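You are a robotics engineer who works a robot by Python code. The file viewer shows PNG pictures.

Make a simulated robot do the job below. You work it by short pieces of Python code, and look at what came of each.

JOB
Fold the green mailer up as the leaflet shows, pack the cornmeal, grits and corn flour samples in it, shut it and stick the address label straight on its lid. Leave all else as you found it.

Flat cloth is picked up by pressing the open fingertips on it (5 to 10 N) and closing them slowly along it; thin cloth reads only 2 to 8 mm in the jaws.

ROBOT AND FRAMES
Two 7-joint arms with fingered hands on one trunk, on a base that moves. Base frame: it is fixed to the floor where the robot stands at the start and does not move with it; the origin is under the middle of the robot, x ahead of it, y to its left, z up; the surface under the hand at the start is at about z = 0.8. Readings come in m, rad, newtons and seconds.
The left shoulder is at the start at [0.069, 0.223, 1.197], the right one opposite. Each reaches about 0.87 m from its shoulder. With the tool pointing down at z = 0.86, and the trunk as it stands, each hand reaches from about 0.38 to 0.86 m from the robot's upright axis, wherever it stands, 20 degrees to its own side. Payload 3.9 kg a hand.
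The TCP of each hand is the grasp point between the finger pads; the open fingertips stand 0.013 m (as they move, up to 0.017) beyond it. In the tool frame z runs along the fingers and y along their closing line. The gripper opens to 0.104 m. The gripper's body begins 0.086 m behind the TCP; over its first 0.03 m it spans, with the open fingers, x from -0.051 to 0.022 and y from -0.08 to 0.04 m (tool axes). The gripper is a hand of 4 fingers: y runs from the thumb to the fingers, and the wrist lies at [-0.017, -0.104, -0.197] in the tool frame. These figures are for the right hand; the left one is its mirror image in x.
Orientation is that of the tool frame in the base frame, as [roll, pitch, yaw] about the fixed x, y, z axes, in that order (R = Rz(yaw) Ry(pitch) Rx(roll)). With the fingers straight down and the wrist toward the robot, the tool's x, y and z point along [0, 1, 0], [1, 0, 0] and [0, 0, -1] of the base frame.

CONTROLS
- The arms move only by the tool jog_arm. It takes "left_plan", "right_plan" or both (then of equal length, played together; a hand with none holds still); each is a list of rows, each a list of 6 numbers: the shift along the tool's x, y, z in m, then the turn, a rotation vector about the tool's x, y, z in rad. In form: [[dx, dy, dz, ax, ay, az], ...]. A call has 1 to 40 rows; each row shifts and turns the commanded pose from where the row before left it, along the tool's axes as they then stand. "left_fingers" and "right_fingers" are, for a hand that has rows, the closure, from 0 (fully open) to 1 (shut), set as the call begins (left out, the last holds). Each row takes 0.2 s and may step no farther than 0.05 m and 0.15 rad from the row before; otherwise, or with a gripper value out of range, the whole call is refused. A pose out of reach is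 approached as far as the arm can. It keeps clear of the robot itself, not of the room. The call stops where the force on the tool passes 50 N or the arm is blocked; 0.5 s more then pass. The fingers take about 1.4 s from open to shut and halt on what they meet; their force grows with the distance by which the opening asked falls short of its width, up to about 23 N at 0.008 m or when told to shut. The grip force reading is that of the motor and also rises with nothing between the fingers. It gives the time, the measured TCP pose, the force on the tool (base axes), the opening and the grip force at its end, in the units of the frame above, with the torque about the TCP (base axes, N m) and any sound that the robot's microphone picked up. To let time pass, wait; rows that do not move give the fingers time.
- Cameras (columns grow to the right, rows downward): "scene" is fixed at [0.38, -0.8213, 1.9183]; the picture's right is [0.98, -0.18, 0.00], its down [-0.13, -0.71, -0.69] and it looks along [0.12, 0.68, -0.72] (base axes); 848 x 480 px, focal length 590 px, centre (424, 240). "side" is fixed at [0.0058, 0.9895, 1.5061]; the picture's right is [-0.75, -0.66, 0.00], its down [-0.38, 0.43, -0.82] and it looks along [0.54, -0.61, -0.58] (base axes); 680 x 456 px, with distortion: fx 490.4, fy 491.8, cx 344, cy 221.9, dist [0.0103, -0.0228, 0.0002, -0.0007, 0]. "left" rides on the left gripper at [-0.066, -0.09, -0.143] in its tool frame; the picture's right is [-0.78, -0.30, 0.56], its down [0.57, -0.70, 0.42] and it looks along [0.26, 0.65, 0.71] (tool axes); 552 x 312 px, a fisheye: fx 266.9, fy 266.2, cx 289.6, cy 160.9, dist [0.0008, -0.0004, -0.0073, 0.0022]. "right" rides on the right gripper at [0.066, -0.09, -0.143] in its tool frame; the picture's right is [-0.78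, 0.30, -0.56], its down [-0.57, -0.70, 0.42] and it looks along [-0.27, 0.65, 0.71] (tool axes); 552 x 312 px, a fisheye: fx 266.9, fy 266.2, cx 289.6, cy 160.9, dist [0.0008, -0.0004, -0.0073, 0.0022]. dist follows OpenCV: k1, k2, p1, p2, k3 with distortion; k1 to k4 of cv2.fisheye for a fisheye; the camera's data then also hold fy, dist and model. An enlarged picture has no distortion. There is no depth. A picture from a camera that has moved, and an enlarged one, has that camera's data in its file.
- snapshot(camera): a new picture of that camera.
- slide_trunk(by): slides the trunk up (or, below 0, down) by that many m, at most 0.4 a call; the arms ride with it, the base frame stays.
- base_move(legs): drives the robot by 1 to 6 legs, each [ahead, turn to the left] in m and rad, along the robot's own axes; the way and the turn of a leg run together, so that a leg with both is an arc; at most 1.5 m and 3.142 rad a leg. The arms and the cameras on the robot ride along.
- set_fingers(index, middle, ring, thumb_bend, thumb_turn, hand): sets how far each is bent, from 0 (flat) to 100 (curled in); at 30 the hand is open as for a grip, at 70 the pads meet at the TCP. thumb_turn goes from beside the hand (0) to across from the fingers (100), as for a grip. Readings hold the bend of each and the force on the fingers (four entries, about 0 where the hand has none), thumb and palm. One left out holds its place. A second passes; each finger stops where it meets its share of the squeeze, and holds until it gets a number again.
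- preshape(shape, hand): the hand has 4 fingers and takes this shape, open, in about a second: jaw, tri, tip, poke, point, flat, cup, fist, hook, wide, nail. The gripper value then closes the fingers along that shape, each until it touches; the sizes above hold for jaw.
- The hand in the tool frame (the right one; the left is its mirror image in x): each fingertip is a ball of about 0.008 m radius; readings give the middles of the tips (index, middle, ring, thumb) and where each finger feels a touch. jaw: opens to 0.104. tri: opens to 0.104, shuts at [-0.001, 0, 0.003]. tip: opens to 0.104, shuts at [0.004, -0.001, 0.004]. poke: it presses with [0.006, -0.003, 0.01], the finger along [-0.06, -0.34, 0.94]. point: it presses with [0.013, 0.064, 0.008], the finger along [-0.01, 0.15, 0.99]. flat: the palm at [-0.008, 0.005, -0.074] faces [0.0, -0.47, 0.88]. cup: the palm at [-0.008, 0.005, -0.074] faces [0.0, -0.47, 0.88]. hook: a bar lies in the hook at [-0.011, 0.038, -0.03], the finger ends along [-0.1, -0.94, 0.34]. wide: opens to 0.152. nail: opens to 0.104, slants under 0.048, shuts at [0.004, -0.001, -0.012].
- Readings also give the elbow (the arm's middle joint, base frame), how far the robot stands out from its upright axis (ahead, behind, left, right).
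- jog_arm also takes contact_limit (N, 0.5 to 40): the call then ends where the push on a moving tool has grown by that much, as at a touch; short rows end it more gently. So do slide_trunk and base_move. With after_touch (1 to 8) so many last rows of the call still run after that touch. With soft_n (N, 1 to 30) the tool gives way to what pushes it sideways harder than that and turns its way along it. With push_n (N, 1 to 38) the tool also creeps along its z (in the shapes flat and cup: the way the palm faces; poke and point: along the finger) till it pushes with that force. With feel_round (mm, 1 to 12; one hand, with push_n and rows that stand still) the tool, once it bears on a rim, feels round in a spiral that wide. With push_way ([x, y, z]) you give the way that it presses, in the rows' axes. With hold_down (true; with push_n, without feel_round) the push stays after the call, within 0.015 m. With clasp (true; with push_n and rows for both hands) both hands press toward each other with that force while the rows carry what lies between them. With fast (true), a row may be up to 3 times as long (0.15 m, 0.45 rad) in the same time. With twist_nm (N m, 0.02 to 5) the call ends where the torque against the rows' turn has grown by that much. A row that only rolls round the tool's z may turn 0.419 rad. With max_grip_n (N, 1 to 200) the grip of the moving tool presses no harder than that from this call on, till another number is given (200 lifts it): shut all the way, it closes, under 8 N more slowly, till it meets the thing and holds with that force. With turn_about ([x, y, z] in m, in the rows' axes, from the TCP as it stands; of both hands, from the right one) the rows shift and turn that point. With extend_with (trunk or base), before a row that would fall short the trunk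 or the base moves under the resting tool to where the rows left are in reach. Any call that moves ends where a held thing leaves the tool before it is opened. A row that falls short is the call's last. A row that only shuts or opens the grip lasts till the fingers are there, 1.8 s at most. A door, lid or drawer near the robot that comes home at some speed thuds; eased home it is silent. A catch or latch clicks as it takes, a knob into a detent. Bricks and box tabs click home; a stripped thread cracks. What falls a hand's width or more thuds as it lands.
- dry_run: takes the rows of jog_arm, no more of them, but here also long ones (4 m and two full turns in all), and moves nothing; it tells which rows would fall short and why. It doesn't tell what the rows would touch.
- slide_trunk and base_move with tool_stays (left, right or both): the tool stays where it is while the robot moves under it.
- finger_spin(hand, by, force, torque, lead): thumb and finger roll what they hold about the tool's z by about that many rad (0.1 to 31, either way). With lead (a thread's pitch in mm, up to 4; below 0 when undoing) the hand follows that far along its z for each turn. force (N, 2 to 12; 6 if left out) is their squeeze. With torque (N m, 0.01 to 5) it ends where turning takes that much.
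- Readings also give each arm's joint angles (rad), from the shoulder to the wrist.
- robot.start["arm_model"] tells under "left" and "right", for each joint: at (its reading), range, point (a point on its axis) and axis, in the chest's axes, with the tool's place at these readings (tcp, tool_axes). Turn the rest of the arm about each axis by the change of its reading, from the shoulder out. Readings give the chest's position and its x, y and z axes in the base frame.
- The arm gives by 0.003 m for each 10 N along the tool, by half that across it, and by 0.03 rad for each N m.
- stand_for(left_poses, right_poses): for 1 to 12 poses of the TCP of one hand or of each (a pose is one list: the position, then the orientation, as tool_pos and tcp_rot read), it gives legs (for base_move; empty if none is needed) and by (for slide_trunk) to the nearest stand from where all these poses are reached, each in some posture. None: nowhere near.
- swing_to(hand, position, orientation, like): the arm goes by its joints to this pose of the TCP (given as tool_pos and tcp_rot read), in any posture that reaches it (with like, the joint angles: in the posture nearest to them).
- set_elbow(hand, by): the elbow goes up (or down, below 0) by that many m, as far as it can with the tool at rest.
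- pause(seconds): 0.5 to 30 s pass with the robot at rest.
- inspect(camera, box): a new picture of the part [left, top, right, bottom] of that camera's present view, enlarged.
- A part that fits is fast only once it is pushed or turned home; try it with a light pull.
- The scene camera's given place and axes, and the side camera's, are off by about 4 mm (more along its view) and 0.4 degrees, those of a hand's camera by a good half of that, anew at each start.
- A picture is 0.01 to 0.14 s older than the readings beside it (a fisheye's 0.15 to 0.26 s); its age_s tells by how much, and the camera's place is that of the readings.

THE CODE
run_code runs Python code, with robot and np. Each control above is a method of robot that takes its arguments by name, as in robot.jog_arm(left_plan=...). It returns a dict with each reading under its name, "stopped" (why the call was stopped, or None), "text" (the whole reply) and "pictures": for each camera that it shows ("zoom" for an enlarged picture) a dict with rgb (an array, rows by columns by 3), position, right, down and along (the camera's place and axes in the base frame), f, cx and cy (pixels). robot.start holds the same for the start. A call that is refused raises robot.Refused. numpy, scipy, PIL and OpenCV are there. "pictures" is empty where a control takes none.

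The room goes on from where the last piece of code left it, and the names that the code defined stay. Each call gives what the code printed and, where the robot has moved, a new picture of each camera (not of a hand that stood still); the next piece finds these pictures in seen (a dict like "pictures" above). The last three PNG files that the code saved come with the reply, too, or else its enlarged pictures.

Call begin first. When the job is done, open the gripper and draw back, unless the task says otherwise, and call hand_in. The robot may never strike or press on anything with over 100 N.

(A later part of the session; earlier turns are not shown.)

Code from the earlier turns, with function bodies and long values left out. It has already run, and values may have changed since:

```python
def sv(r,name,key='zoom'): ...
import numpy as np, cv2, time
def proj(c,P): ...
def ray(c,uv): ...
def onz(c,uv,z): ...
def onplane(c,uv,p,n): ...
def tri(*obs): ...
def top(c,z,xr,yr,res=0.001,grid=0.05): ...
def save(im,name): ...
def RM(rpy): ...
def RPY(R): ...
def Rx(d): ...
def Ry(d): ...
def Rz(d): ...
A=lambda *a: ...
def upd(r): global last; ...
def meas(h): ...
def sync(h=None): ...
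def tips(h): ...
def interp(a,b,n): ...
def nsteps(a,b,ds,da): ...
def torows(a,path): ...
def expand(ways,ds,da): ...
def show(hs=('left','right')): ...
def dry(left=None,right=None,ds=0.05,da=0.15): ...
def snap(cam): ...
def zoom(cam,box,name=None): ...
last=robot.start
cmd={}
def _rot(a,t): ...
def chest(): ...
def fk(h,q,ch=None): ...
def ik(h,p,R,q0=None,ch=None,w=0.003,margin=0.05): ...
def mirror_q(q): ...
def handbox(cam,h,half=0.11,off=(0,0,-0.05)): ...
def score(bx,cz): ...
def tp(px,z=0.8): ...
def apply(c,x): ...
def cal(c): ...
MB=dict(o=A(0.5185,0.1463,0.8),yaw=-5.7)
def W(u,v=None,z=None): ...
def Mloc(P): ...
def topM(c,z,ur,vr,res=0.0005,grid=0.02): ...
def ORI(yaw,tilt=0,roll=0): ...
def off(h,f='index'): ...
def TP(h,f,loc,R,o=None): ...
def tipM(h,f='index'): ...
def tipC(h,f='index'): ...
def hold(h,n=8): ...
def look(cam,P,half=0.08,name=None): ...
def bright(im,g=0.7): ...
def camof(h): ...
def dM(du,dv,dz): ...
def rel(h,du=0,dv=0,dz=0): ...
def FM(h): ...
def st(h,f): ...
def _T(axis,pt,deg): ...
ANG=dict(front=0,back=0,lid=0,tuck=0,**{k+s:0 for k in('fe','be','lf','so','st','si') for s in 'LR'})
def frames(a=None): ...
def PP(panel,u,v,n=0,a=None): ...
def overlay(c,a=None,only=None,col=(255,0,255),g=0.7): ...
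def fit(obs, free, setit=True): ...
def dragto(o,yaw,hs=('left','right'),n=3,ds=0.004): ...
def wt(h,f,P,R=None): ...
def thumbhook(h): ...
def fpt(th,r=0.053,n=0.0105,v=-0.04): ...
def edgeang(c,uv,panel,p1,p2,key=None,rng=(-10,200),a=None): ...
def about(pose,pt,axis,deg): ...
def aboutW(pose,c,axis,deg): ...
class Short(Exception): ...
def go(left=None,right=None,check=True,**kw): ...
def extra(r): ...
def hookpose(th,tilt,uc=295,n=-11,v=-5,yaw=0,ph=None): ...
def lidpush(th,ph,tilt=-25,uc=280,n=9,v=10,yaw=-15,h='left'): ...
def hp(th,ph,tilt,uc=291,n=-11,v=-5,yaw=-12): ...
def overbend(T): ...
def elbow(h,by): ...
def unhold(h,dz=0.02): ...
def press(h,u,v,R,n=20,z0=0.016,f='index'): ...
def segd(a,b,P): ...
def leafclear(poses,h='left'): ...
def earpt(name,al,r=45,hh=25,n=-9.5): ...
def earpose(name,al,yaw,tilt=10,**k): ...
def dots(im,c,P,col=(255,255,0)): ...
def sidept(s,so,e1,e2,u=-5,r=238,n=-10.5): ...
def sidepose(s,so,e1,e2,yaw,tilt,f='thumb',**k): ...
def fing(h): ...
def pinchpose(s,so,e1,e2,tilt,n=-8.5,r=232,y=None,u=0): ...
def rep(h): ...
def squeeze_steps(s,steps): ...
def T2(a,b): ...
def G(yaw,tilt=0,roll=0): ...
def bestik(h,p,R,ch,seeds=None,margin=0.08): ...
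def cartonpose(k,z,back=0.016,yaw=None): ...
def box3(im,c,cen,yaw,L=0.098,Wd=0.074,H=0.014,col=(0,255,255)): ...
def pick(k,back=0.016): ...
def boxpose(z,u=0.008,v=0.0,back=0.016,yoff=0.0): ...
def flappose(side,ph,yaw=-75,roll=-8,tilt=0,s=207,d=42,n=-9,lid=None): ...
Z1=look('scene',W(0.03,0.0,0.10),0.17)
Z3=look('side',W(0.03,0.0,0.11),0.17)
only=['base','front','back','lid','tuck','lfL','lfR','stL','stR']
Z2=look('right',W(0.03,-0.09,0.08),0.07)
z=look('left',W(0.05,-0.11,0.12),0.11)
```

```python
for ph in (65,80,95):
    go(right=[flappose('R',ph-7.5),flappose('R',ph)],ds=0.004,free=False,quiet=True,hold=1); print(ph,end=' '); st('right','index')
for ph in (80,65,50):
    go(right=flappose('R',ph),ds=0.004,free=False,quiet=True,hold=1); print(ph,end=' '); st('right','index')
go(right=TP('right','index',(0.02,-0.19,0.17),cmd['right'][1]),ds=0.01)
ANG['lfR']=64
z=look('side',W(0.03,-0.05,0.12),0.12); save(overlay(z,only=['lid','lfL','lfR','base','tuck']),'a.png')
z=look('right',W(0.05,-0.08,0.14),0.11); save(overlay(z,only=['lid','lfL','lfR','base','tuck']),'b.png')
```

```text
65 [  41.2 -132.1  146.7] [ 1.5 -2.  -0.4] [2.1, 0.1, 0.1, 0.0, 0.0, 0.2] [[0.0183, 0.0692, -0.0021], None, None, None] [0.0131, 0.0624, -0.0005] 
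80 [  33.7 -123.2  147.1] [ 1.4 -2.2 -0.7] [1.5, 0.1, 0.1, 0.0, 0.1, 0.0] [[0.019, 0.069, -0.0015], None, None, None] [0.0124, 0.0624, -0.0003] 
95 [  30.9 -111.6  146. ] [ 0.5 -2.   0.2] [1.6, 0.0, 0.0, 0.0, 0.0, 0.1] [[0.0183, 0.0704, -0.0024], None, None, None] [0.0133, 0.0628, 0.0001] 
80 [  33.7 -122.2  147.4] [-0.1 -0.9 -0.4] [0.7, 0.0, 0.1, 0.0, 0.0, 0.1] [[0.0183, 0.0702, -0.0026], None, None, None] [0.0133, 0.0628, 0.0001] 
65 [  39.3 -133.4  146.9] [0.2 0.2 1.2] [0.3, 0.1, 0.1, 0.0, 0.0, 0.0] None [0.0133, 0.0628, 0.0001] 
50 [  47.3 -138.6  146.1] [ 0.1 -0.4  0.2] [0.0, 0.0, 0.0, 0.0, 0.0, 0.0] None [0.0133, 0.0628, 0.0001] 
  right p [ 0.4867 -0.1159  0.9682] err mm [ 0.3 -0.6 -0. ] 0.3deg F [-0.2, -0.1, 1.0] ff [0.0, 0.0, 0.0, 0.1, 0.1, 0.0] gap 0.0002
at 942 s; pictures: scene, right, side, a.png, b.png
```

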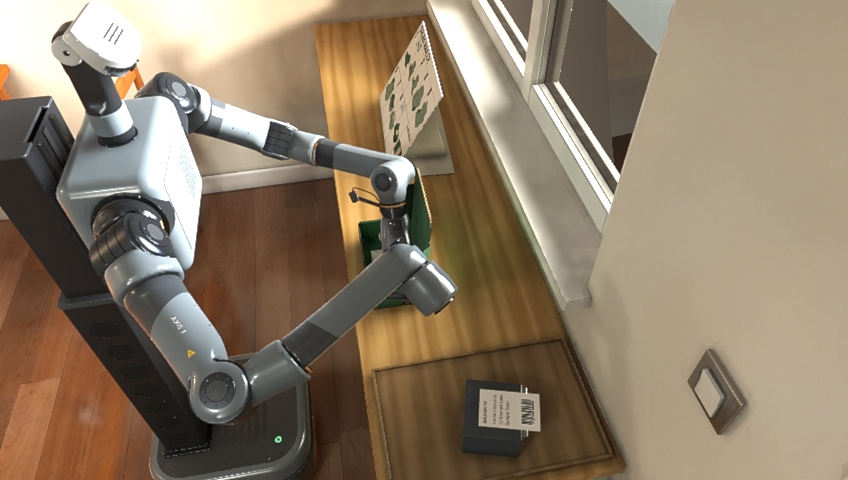

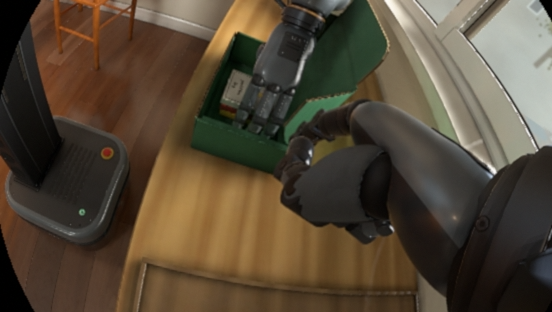

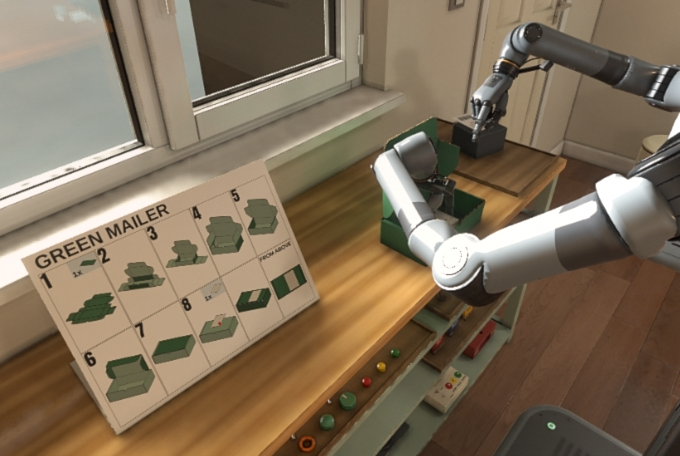

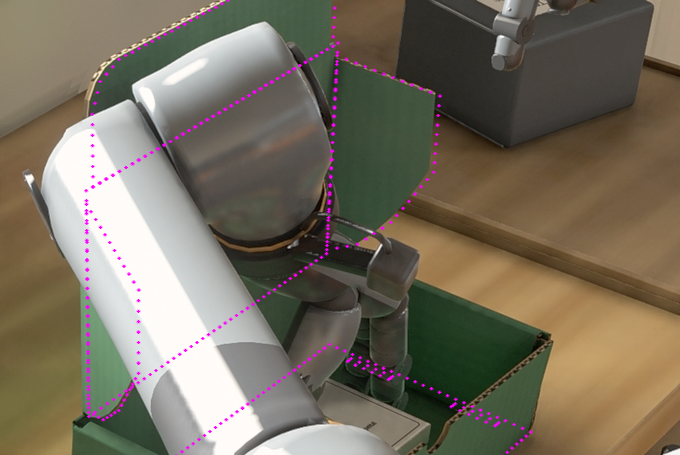

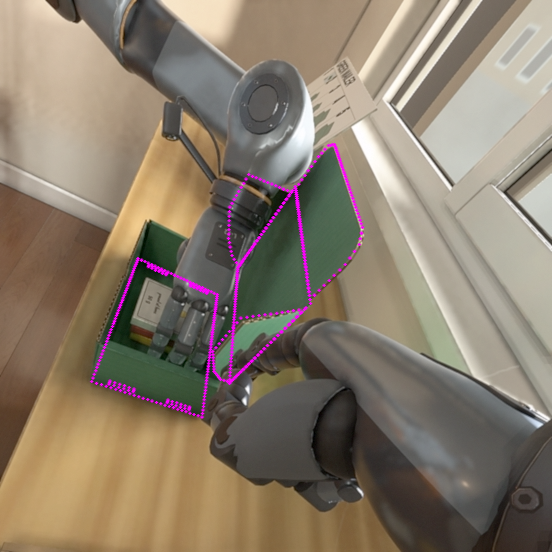

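```python
R=cmd['left'][1]
go(left=(cmd['left'][0]+A(-0.002,0,0.012),R),ds=0.004,free=False,quiet=True)
go(left=[(W(-0.012,0,0.06),R),(W(-0.016,0,0.125),R)],ds=0.01,free=False)
go(left=(W(-0.05,0.02,0.17),ORI(-80,5)),ds=0.02)
def HS(yaw=-45,pitch=0,h='left'):
    z=A(1,0,0); y=A(0,1,0) if h=='left' else A(0,-1,0); x=np.cross(y,z)
    return Rz(MB['yaw'])@Ry(pitch)@Rz(yaw)@np.column_stack([x,y,z])
oL=A(-0.0127,0.0622,0.0005)
wp=[(W(-0.06,0.06,0.20),ORI(-20,-20)),(W(-0.06,0.04,0.2),ORI(-10,-45)),TP('left','index',(-0.02,0.0,0.19),HS(),oL),TP('left','index',(0.055,0.0,0.16),HS(),oL)]
print(dry(left=wp))
q=np.array(last['left_joint angles']); print(q,[j['range'] for j in robot.start['arm_model']['left']['joints']] if 'joints' in robot.start['arm_model']['left'] else robot.start['arm_model']['left'].keys())
for p,Rr in wp:
    q,e=ik('left',p,Rr,q); print(np.round(q,2),round(e,4),np.round(fk('left',q)[2][3],3))
```

```text
left p [0.4597 0.1378 0.9165] err mm [ 2.2 -1.4 -8.5] 1.9deg F [0.7, -0.5, 0.7] ff [0.0, 0.0, 0.0, 0.0, 0.0, 0.0] gap 0.1001
  left p [0.4261 0.1575 0.9623] err mm [ 2.3 -2.2 -7.7] 1.8deg F [0.4, -0.3, 0.2] ff [0.0, 0.0, 0.0, 0.0, 0.1, 0.1] gap 0.1001
left hand would fall short: row 2, 3, 4 (row 2: joint 5, 7 at its end (1 is at the shoulder); short by 0.02 m and 0.471 rad; another posture of the arm reaches the last pose; with extend_with the robot looks for a place from which the rows are in reach)
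left fingertips at the last pose, as now bent (base frame): [[0.528, 0.131, 0.957], [0.53, 0.131, 0.934], [0.526, 0.134, 0.911], [0.444, 0.051, 0.945]]
[ 0.709  0.613 -0.513  1.731 -1.904  1.525  2.58 ] dict_keys(['at', 'range', 'point', 'axis', 'slides', 'tcp', 'tool_axes'])
[-0.05  0.05 -0.07  2.44 -2.81  1.41  2.95] 0.0147 [0.032 0.373 0.908]
[-0.74 -0.35 -0.44  2.41 -2.81  0.51  2.35] 0.0003 [-0.125  0.236  0.973]
[-0.87 -0.35 -0.84  2.15  0.06 -0.    0.82] 0.0205 [-0.151  0.22   1.   ]
[-0.1   0.2  -0.64  2.07  2.16  0.58 -0.56] 0.0003 [0.011 0.399 0.91 ]
at 947 s; pictures: scene, left, side
```

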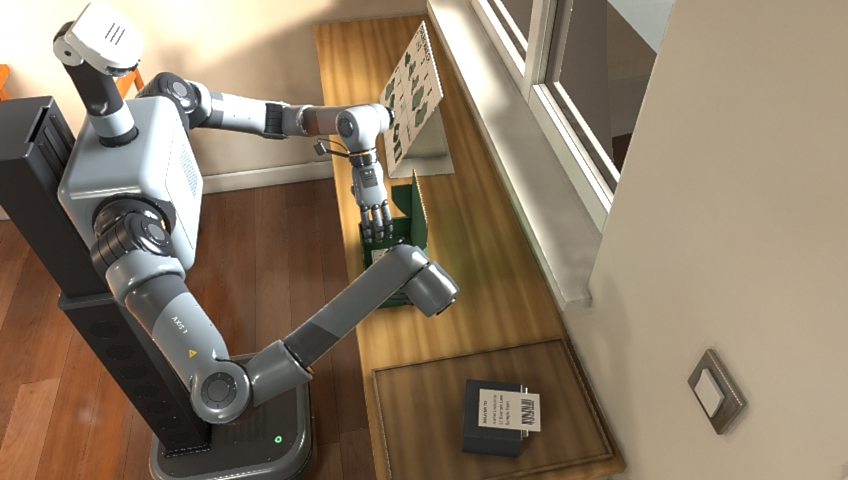

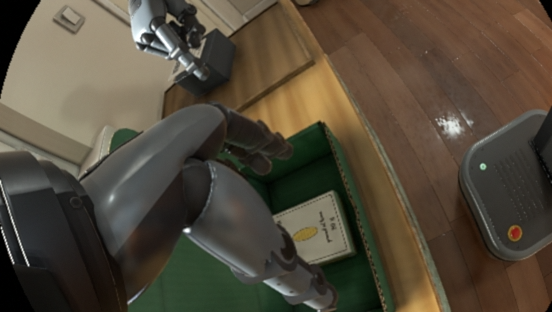

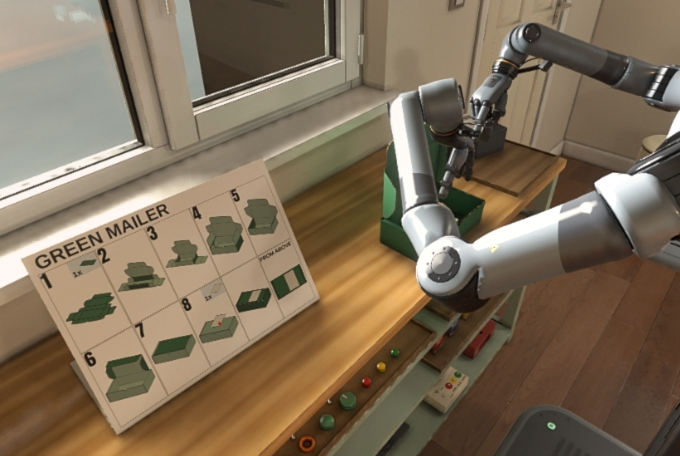

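```python
go(left=(W(-0.02,0.24,0.22),ORI(-75,0,-8)),ds=0.02,hold=1)
upd(robot.preshape(shape='point',hand='left')); upd(robot.pause(seconds=0.6))
am=robot.start['arm_model']; print(am['right']['range'],am['left']['range'])
RH=HS(45,0,'right'); print(np.round(RH,2))
wp=[(W(-0.04,-0.19,0.20),ORI(45,-10)),(W(-0.05,-0.14,0.19),ORI(25,-30,-20)),TP('right','index',(-0.02,-0.06,0.19),RH),TP('right','index',(0.0,0.0,0.17),RH),TP('right','index',(0.055,0.0,0.16),RH)]
print(dry(right=wp))
q=np.array(last['right_joint angles']); print(q)
for p,Rr in wp:
    q,e=ik('right',p,Rr,q); print(np.round(q,2),round(e,4),np.round(fk('right',q)[2][3],3),np.round(p+Rr@A(-0.017,-0.104,-0.197),3))
```

```text
left p [0.4596 0.376  1.019 ] err mm [ 2.7 -3.3 -1. ] 0.6deg F [-0.1, 0.7, -0.4] ff [0.0, 0.0, 0.1, 0.0, 0.1, 0.1] gap 0.1001
[[-1.15192, 2.96706], [-0.40143, 2.56563], [-2.56563, 2.56563], [0.03491, 2.51327], [-2.86234, 2.86234], [-2.00713, 2.00713], [-3.00197, 3.00197]] [[-1.15192, 2.96706], [-0.40143, 2.56563], [-2.56563, 2.56563], [0.03491, 2.51327], [-2.86234, 2.86234], [-2.00713, 2.00713], [-3.00197, 3.00197]]
[[ 0.    0.7   0.72]
 [ 0.   -0.72  0.7 ]
 [ 1.    0.    0.  ]]
right hand would fall short: row 2, 3, 4, 5 (row 2: joint 3, 4 at its end (1 is at the shoulder); short by 0.016 m and 0.209 rad; another posture of the arm reaches the last pose; with extend_with the robot looks for a place from which the rows are in reach)
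right fingertips at the last pose, as now bent (base frame): [[0.529, 0.137, 0.96], [0.44, 0.149, 0.936], [0.434, 0.147, 0.917], [0.487, 0.142, 0.965]]
[ 0.579  1.079 -0.351  1.74   1.765 -1.47  -0.695]
[ 0.08  0.91 -0.05  2.41  1.11 -1.25  0.02] 0.0001 [ 0.067 -0.312  1.023] [ 0.345 -0.158  1.176]
[-0.46 -0.35 -0.58  2.46 -0.41 -0.95 -0.5 ] 0.007 [-0.067  0.034  0.946] [ 0.231 -0.029  1.103]
[-0.87 -0.35 -0.77  2.19 -0.15 -0.04  1.07] 0.0036 [-0.15   0.055  0.999] [0.195 0.061 0.96 ]
[-0.33  0.12 -0.71  2.2   2.01  0.54 -0.61] 0.0004 [-0.058 -0.099  0.917] [0.216 0.121 0.94 ]
[-0.16  0.09 -0.61  2.05  2.11  0.53 -0.62] 0.0 [-0.007 -0.095  0.909] [0.271 0.12  0.93 ]
at 952 s; pictures: scene, left, side
```

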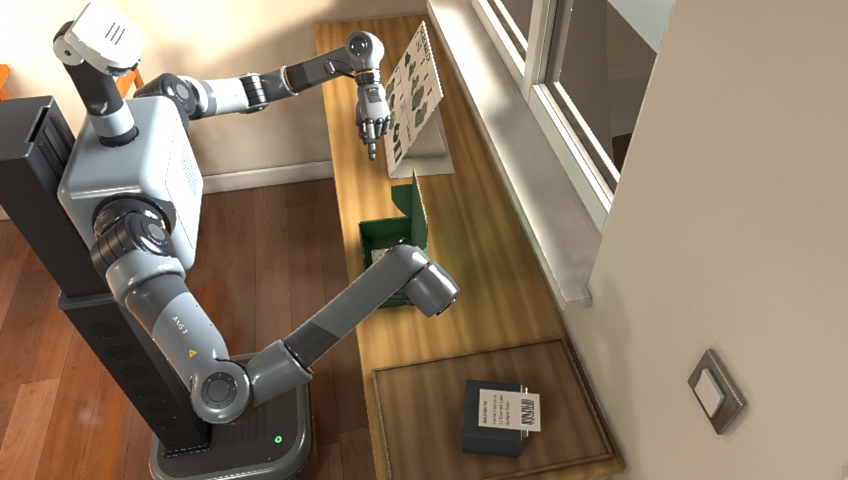

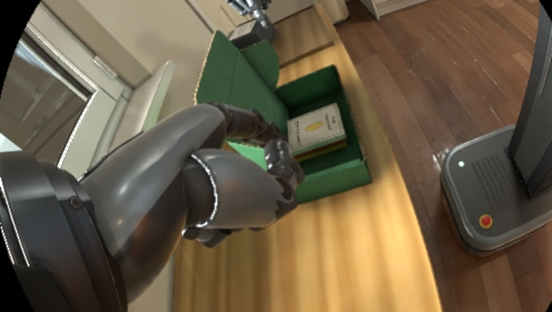

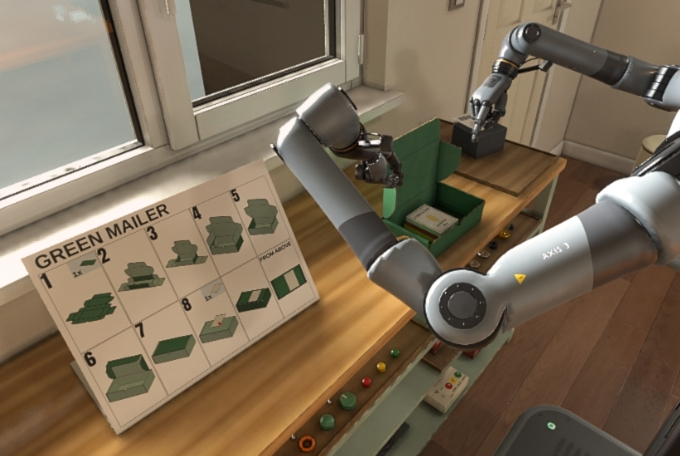

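```python
oR=A(-0.035,0.06,0.0)
for yaw in (90,75,60):
    def RR(roll): return Rz(MB['yaw']+yaw-90)@ORI(90-MB['yaw'],0,roll)
    wp=[(W(-0.02,-0.20,0.19),RR(-20)),(W(-0.03,-0.17,0.18),RR(-55)),TP('right','ring',(-0.02,-0.05,0.18),RR(-88),oR),TP('right','ring',(0.0,0.0,0.17),RR(-88),oR),TP('right','ring',(0.06,0.0,0.16),RR(-88),oR)]
    print(yaw,dry(right=wp))
    q=np.array(last['right_joint angles'])
    for p,Rr in wp:
        q,e=ik('right',p,Rr,q); print(np.round(q,2),round(e,4),np.round(fk('right',q)[2][3],3),np.round(p+Rr@A(-0.017,-0.104,-0.197),3))
```

```text
90 every row is in reach
right fingertips at the last pose, as now bent (base frame): [[0.532, 0.14, 0.912], [0.476, 0.071, 0.938], [0.472, 0.068, 0.958], [0.505, 0.108, 0.908]]
[ 0.29  1.14 -0.18  2.24  1.54 -1.22 -0.87] 0.0 [ 0.106 -0.341  1.089] [ 0.398 -0.164  1.181]
[-0.05 -0.35  0.05  2.46  0.47 -1.64 -1.9 ] 0.0084 [0.035 0.013 0.925] [ 0.288 -0.132  1.107]
[-0.54 -0.35 -0.2   2.38  0.92 -0.95 -2.71] 0.0001 [-0.084  0.026  0.948] [ 0.253 -0.072  0.969]
[-0.49 -0.35 -0.32  2.27  0.81 -0.81 -2.69] 0.0 [-0.073  0.028  0.945] [ 0.274 -0.022  0.959]
[-0.25 -0.35 -0.18  2.08  0.82 -0.79 -2.66] 0.0 [-0.014  0.019  0.929] [ 0.334 -0.023  0.949]
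75 every row is in reach
right fingertips at the last pose, as now bent (base frame): [[0.533, 0.141, 0.912], [0.461, 0.088, 0.939], [0.456, 0.087, 0.958], [0.498, 0.116, 0.908]]
[ 0.23  1.11 -0.19  2.34  1.27 -1.18 -0.54] 0.0001 [ 0.095 -0.339  1.077] [ 0.373 -0.147  1.181]
[ 0.88  1.66 -1.5   2.46 -0.38 -0.56  0.66] 0.0033 [ 0.102 -0.364  1.235] [ 0.267 -0.089  1.107]
[ 0.69  1.17 -1.62  2.17 -1.1  -1.1   0.6 ] 0.0001 [ 0.163 -0.324  1.107] [ 0.218 -0.015  0.969]
[ 0.73  0.96 -1.6   2.05 -1.02 -1.12  0.51] 0.0 [ 0.194 -0.286  1.072] [0.239 0.035 0.959]
[ 0.79  0.92 -1.56  1.88 -0.98 -1.01  0.6 ] 0.0 [ 0.212 -0.273  1.077] [0.299 0.034 0.949]
60 every row is in reach
right fingertips at the last pose, as now bent (base frame): [[0.534, 0.141, 0.912], [0.451, 0.109, 0.938], [0.446, 0.109, 0.958], [0.494, 0.126, 0.908]]
[ 0.21  1.04 -0.24  2.4   0.97 -1.25 -0.22] 0.0001 [ 0.094 -0.327  1.055] [ 0.353 -0.124  1.181]
[-0.21  0.11 -0.47  2.46 -0.21 -1.15 -0.98] 0.0016 [-0.021 -0.103  0.911] [ 0.258 -0.042  1.107]
[-0.19  0.53 -0.84  2.09 -1.34 -0.78  0.  ] 0.0002 [-0.022 -0.21   0.939] [0.199 0.05  0.969]
[-0.09  0.37 -0.9   1.94 -1.36 -0.81 -0.03] 0.0 [ 0.007 -0.167  0.919] [0.22  0.099 0.959]
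[ 0.04  0.32 -0.83  1.78 -1.29 -0.75 -0.  ] 0.0 [ 0.05  -0.154  0.918] [0.28  0.098 0.949]
at 952 s; pictures: scene, side
```

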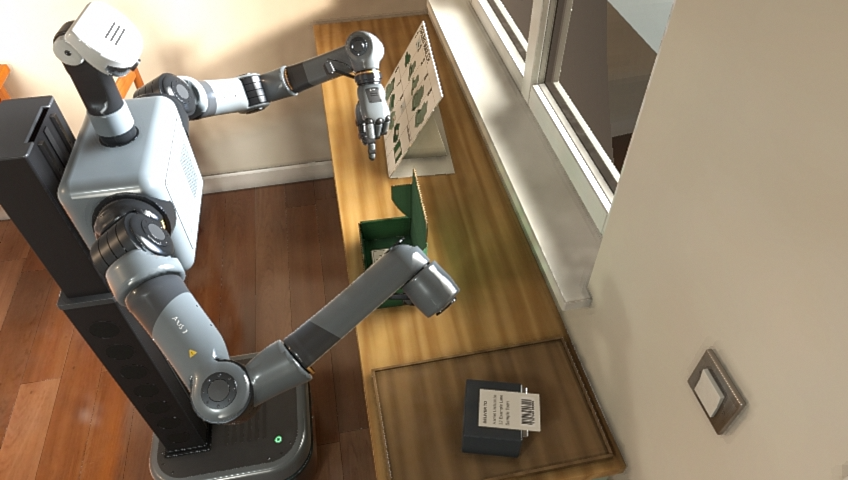

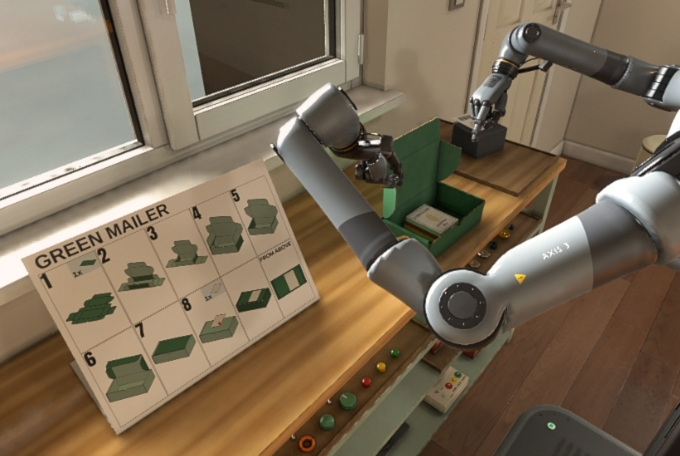

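```python
def RR(roll,yaw=82): return ORI(yaw,0,roll)
wp=[(W(0.05,-0.24,0.21),RR(0)),(W(0.09,-0.26,0.22),RR(-40)),(W(0.09,-0.27,0.21),RR(-80))]
go(right=wp,ds=0.02,da=0.1); print(last['right_joint angles'],last['right_elbow'])
upd(robot.set_fingers(hand='right',index=100,middle=100,ring=30)); upd(robot.pause(seconds=0.8)); print(last['right_fingertips'],last['right_bend'])
wp=[TP('right','ring',(-0.01,-0.18,0.21),RR(-80)),TP('right','ring',(-0.01,-0.05,0.20),RR(-80)),TP('right','ring',(0.0,0.0,0.18),RR(-80))]
go(right=wp,ds=0.02,hold=1); print(last['right_joint angles'],last['right_elbow']); st('right','ring')
```

```text
right p [ 0.5602 -0.1323  1.0109] err mm [ 0.5 -0.1  0.9] 0.2deg F [-0.2, -0.6, -0.6] ff [0.0, 0.0, 0.1, 0.1, 0.0, 0.1] gap 0.0002
[-0.08, 0.925, -0.194, 2.166, 0.702, -0.293, -1.279] [0.022, -0.3138, 1.0216]
[[0.0103, 0.0317, 0.008], [-0.0105, -0.007, -0.056], [-0.031, 0.0097, -0.0193], [0.0189, 0.025, -0.0235]] [49.0, 100.0, 75.0, 94.0, 86.0]
  right p [0.4868 0.1275 0.9471] err mm [1.3 0.2 1. ] 0.2deg F [0.2, 0.2, 0.3] ff [0.0, 0.1, 0.0, 0.1, 0.0, 0.1] gap 0.0126
[-0.175, 0.127, -0.705, 2.068, -0.37, -0.456, -1.117] [-0.0137, -0.101, 0.9114]
[ 27.4  48.1 181.5] [0.2 0.2 0.3] [0.0, 0.1, 0.0, 0.1, 0.0, 0.1] None [-0.035, 0.0607, -0.0005]
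at 963 s; pictures: scene, right, side
```

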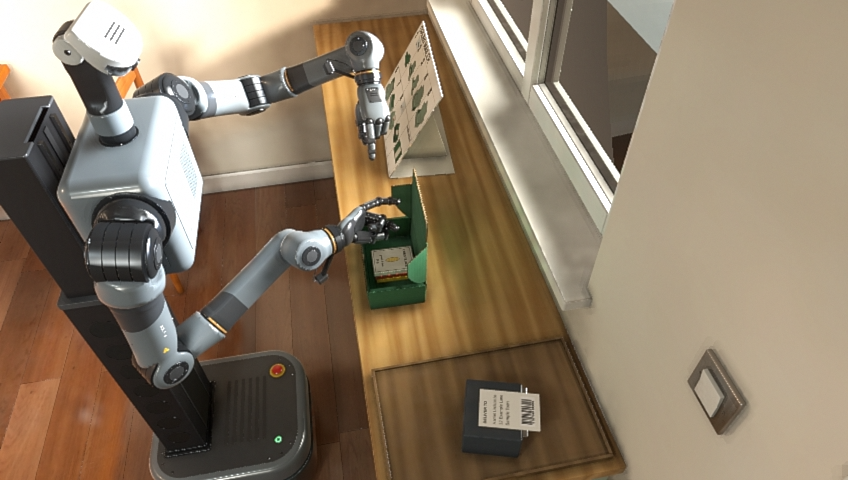

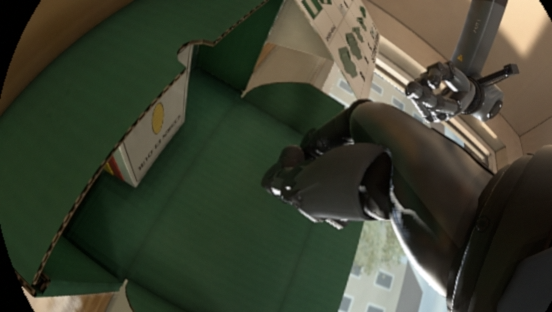

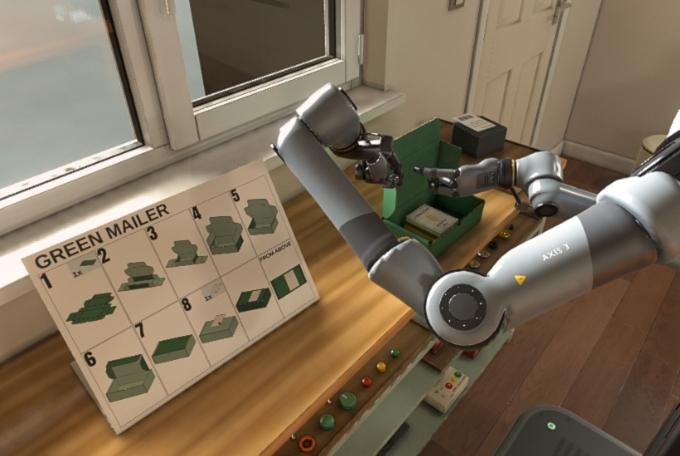

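```python
print(last['right_fingertips'],last['right_bend'],last['right_finger forces'])
go(right=TP('right','ring',(0.02,0.0,0.175),RR(-80)),ds=0.01,hold=1); st('right','ring')
z=look('scene',W(0.03,0.0,0.13),0.15); save(overlay(z,only=['lid','lfL','lfR','base','tuck','front']),'a.png')
z=look('left',W(0.05,0.0,0.16),0.13); save(overlay(z,only=['lid','lfL','lfR','base','tuck','front']),'b.png')
z=look('side',W(0.03,0.0,0.14),0.15); save(overlay(z,only=['lid','lfL','lfR','base','tuck','front']),'c.png')
```

```text
[[0.0076, 0.0163, 0.0025], [-0.0105, -0.007, -0.056], [-0.035, 0.0607, -0.0005], [0.0204, 0.0223, -0.0221]] [67.0, 100.0, 30.0, 100.0, 85.0] [0.0, 0.1, 0.0, 0.1, 0.0, 0.1]
  right p [0.4787 0.0799 0.9406] err mm [0.  0.3 0.2] 0.2deg F [0.1, -0.5, 0.5] ff [0.1, 0.0, 0.0, 0.0, 0.0, 0.0] gap 0.0114
[ 20.    0.4 175. ] [ 0.1 -0.5  0.5] [0.1, 0.0, 0.0, 0.0, 0.0, 0.0] None [-0.035, 0.0607, -0.0005]
at 965 s; pictures: scene, right, side, a.png, b.png, c.png
```

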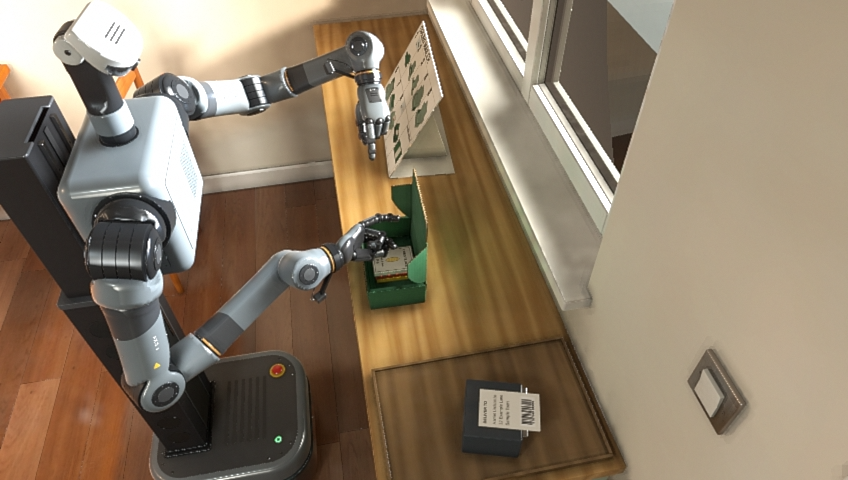

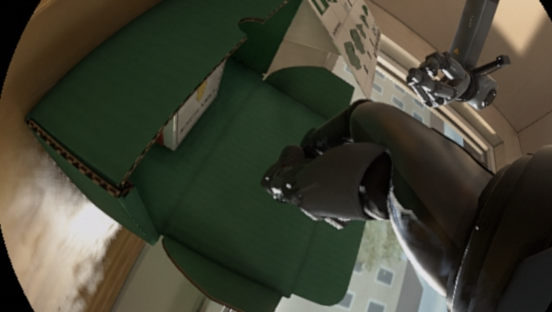

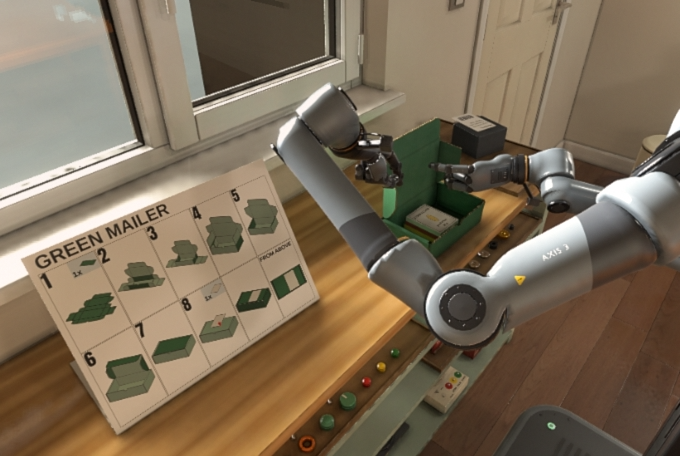

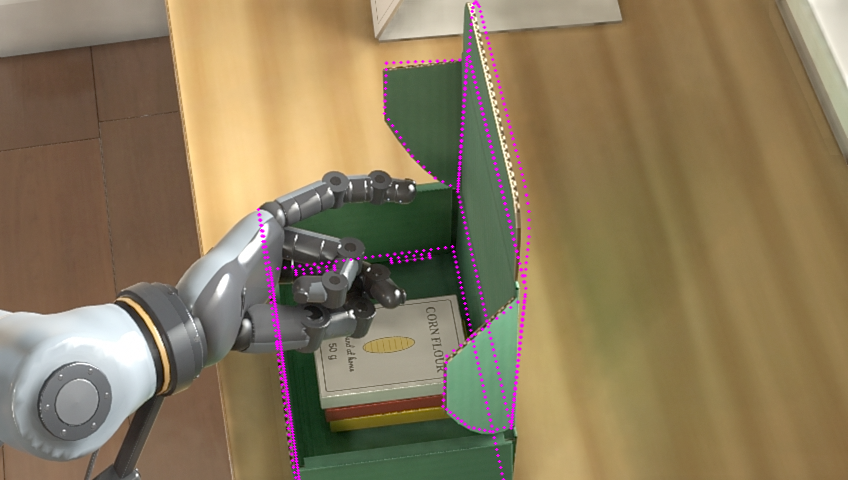

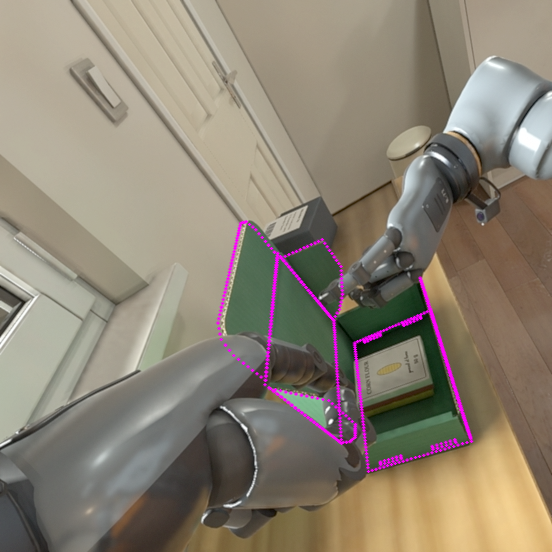

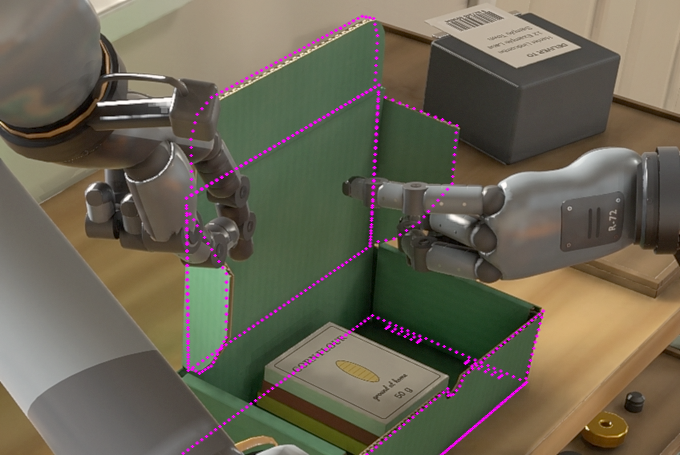

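```python
go(right=TP('right','ring',(0.005,0.0,0.175),RR(-80)),ds=0.01,quiet=True)
upd(robot.set_fingers(hand='right',thumb_bend=55,index=55)); upd(robot.pause(seconds=0.8))
upd(robot.set_fingers(hand='right',index=100)); upd(robot.pause(seconds=1.2))
upd(robot.set_fingers(hand='right',thumb_bend=100)); upd(robot.pause(seconds=1.2)); print(last['right_fingertips'],last['right_bend'],last['right_finger forces'])
RP=ORI(-75,0,-8)
ps=[TP('left','index',(0.0,0.15,0.285),RP),TP('left','index',(0.105,0.06,0.28),RP),TP('left','index',(0.105,0.0,0.236),RP)]
print(leafclear(ps)); go(left=ps,ds=0.015,hold=1); st('left','index')
```

```text
[[0.0068, -0.0046, -0.0352], [-0.0105, -0.007, -0.056], [-0.035, 0.0607, -0.0005], [0.0235, 0.0224, -0.0185]] [87.0, 100.0, 30.0, 83.0, 82.0] [0.1, 0.0, 0.1, 0.0, 0.0, 0.0]
[(np.float64(0.181), 0.0), (np.float64(0.171), 0.0), (np.float64(0.185), 0.0)]
  left p [0.5759 0.202  1.0331] err mm [ 0.7  1.3 -1.6] 0.3deg F [-0.3, 0.7, -1.1] ff [0.1, 0.0, 0.1, 0.1, 0.0, 0.1] gap 0.0961
[105.6   1.3 234.1] [-0.3  0.7 -1.1] [0.1, 0.0, 0.1, 0.1, 0.0, 0.1] None [-0.0124, 0.062, 0.0004]
at 977 s; pictures: scene, right, left, side
```

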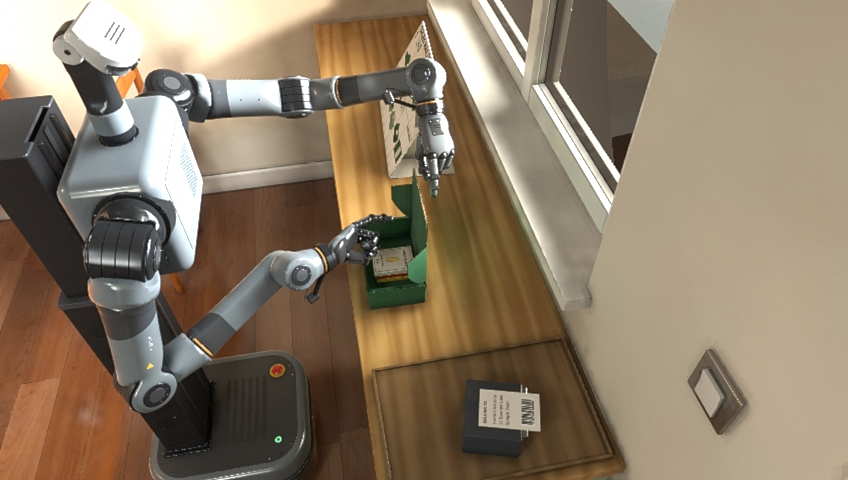

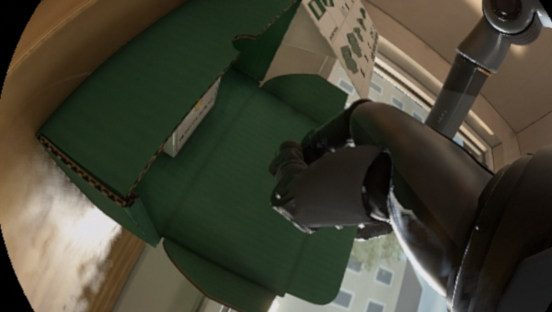

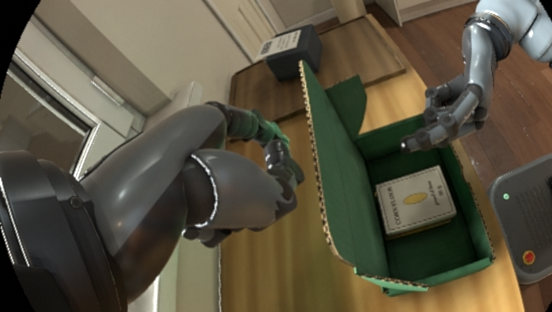

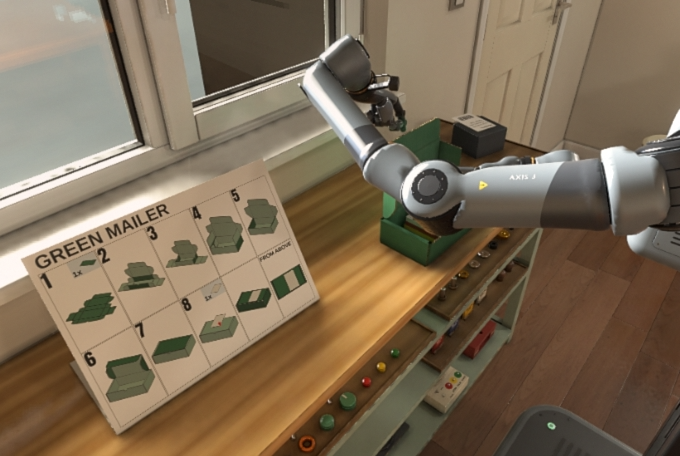

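```python
def sup(lid,s=110): return TP('right','ring',PP('lid',127.5+s,0,10.5,a={'lid':lid}),RR(-80))
def psh(lid,f,d=45): return TP('left','index',PP('tuck',252+d,0,-9.5,a={'lid':lid,'tuck':f}),RP)
go(right=sup(11),ds=0.006,quiet=True,hold=1)
def two(lid,f,s=110):
    go(left=psh(lid,f),right=sup(max(lid,11) if f<10 else lid,s),ds=0.003,free=False,quiet=True,hold=1)
    print(lid,f,'L',np.round(tipM('left','index')*1000),FM('left'),last['left_finger forces'][0],'R',np.round(tipM('right','ring')*1000),FM('right'),last['right_finger forces'],extra(last))
for lid,f in((-3,0),(4,2),(11,4),(11,14),(11,24),(11,34)): two(lid,f)
z=look('scene',W(0.03,0.0,0.13),0.15); save(overlay(z,a={'lid':11,'tuck':34},only=['lid','lfL','lfR','base','tuck','front']),'a.png')
```

```text
-3 0 L [ 95.   0. 232.] [-1.2  0.1  0.5] 0.1 R [ 42.  -0. 172.] [-1.2  0.2  0.3] [0.0, 0.0, 0.1, 0.0, 0.1, 0.0] 
4 2 L [ 72.   1. 235.] [0.8 0.6 0.3] 0.2 R [ 43.  -0. 172.] [ 0.6  0.5 -0.2] [0.1, 0.0, 0.1, 0.0, 0.1, 0.0] 
11 4 L [ 51.   0. 233.] [1.3 0.5 0. ] 0.7 R [ 43.  -0. 172.] [-0.4  1.  -0.8] [0.0, 0.0, 0.0, 0.0, 0.1, 0.1] 
11 14 L [ 44.   0. 234.] [ 2.6 -0.4  1.1] 2.0 R [ 40.  -0. 173.] [-2.  -0.7 -0.5] [0.0, 0.0, 1.9, 0.0, 0.1, 0.0] 
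11 24 L [ 36.   1. 231.] [ 3.4 -1.  -0.3] 3.9 R [ 41.   1. 172.] [-3.3  1.2 -0.7] [0.0, 0.1, 4.4, 0.0, 0.0, 0.1] 
11 34 L [ 29.   0. 229.] [ 5.6 -0.3  1.2] 4.8 R [ 39.   1. 170.] [-5.2  1.3 -1.2] [0.0, 0.1, 5.4, 0.1, 0.1, 0.0]
at 988 s; pictures: scene, right, left, side, a.png
```

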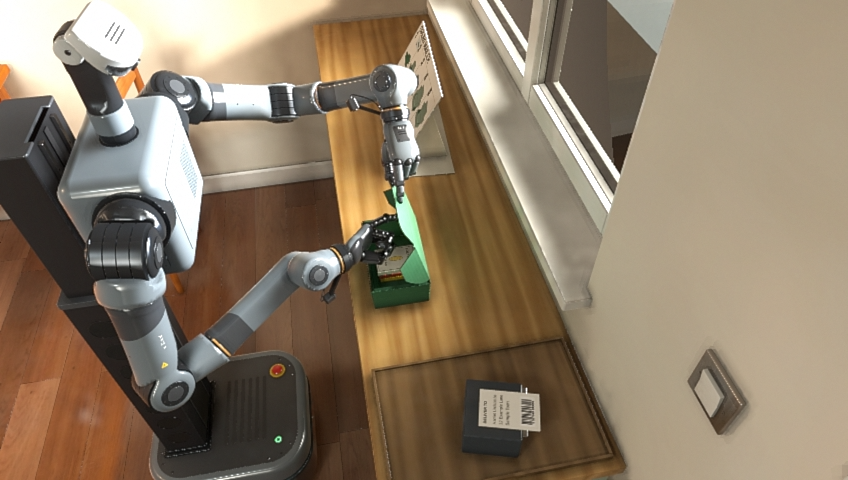

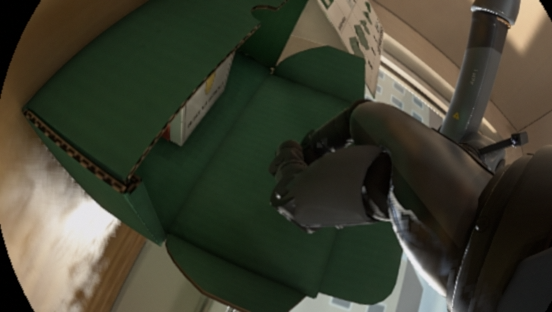

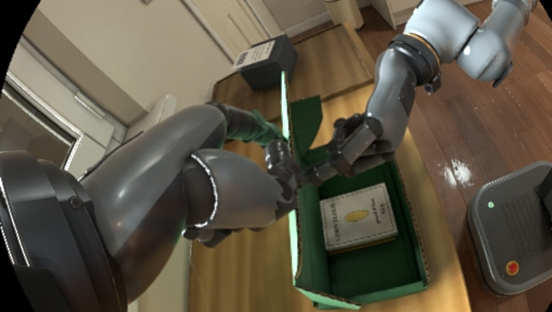

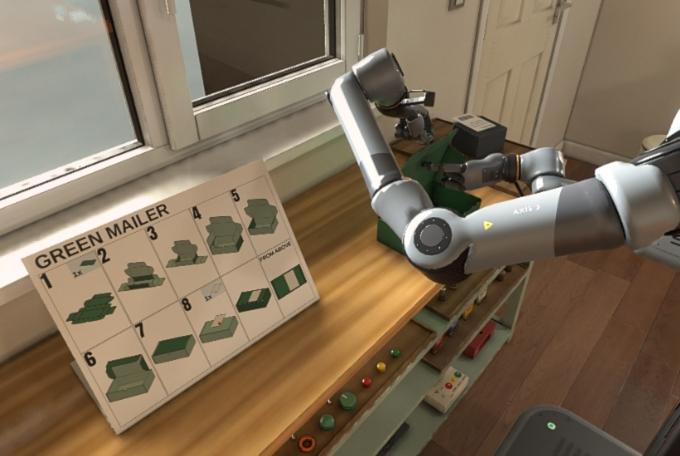

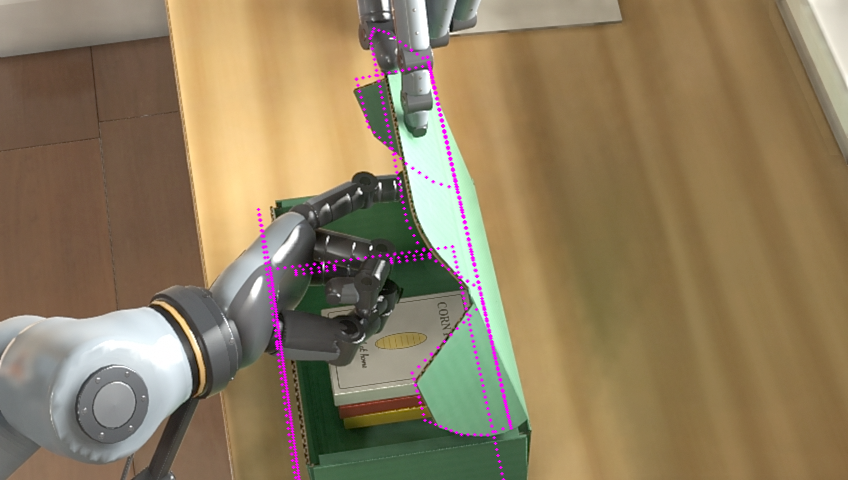

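```python
MB['o']=A(0.482,0.139,0.8)
a={'lid':16.5,'tuck':27}
ON=['lid','lfL','lfR','base','tuck','front','stL','stR']
save(overlay(z,a=a,only=ON),'a.png')
z2=look('right',W(0.0,-0.04,0.10),0.13); save(overlay(z2,a=a,only=ON),'b.png')
z3=look('left',W(0.02,0.0,0.15),0.13); save(overlay(z3,a=a,only=ON),'c.png')
print(tipM('left','index'),PP('tuck',297,0,-9.5,a=a),tipM('right','ring'),PP('lid',237.5,0,10.5,a=a))
```

```text
[ 0.021  -0.0001  0.2292] [0.0165 0.     0.2261] [0.0308 0.0008 0.1704] [0.0317 0.     0.1691]
at 988 s; pictures: a.png, b.png, c.png
```

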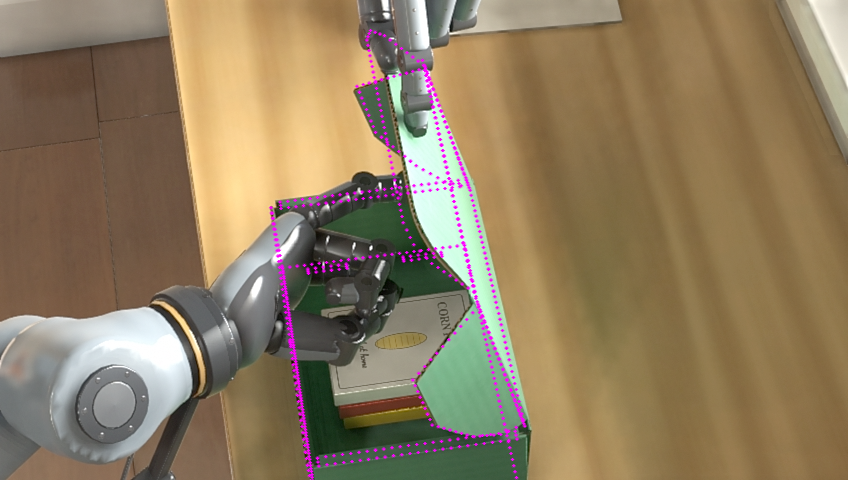

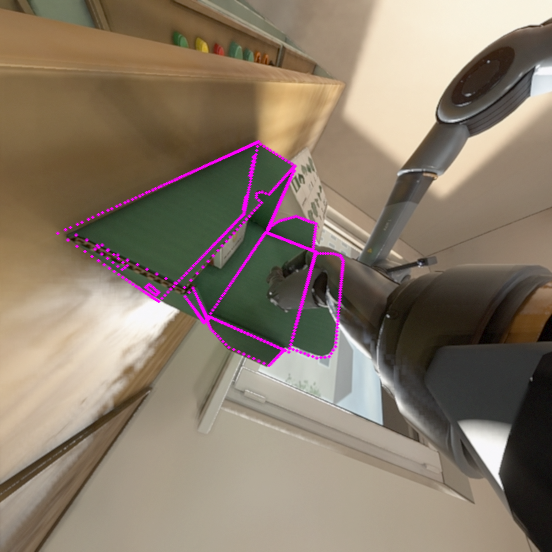

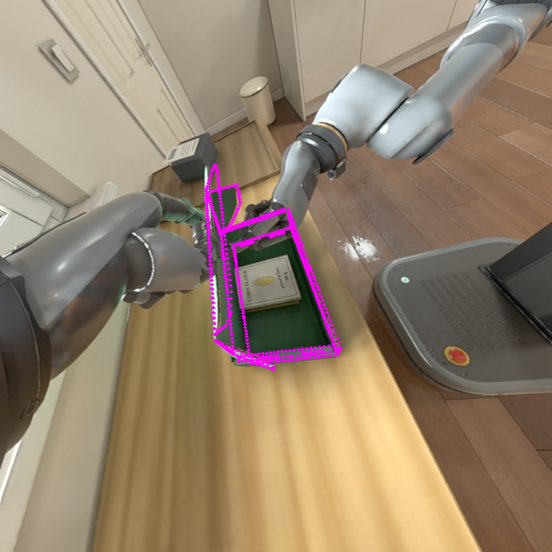

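```python
def two(lid,f,s=110,d=45,lids=None):
    go(left=psh(lid,f,d),right=sup(lid if lids is None else lids,s),ds=0.003,free=False,quiet=True,hold=1)
    print(lid,f,'L',np.round(tipM('left','index')*1000),FM('left'),last['left_finger forces'][0],'R',np.round(tipM('right','ring')*1000),FM('right'),last['right_finger forces'],extra(last))
for lid,f,d in((16,28,43.5),(16,36,42),(16,44,40.5),(15,52,39)): two(lid,f,110,d,lids=lid-1)
z=look('scene',W(0.03,0.0,0.13),0.15); save(overlay(z,a={'lid':15,'tuck':50},only=ON),'a.png')
```

```text
16 28 L [ 21.  -1. 228.] [ 4.6 -0.2  3.1] 5.0 R [ 31.   1. 170.] [-3.4 -0.7 -1.6] [0.0, 0.0, 4.1, 0.0, 0.0, 0.0] 
16 36 L [ 17.  -1. 223.] [4.5 0.3 3.1] 5.7 R [ 32.  -1. 170.] [-3.3 -1.8 -1.8] [0.1, 0.1, 4.3, 0.0, 0.0, 0.0] 
16 44 L [ 12.   0. 220.] [ 4.6 -0.1  4.1] 6.3 R [ 33.  -2. 168.] [-4.3 -0.5 -2.5] [0.0, 0.1, 4.6, 0.1, 0.1, 0.1] 
15 52 L [ 13.  -1. 216.] [ 3.6 -0.5  4.8] 6.3 R [ 34.  -2. 170.] [-4.3 -0.5 -3.1] [0.1, 0.1, 5.1, 0.0, 0.1, 0.0]
at 993 s; pictures: scene, right, left, side, a.png
```

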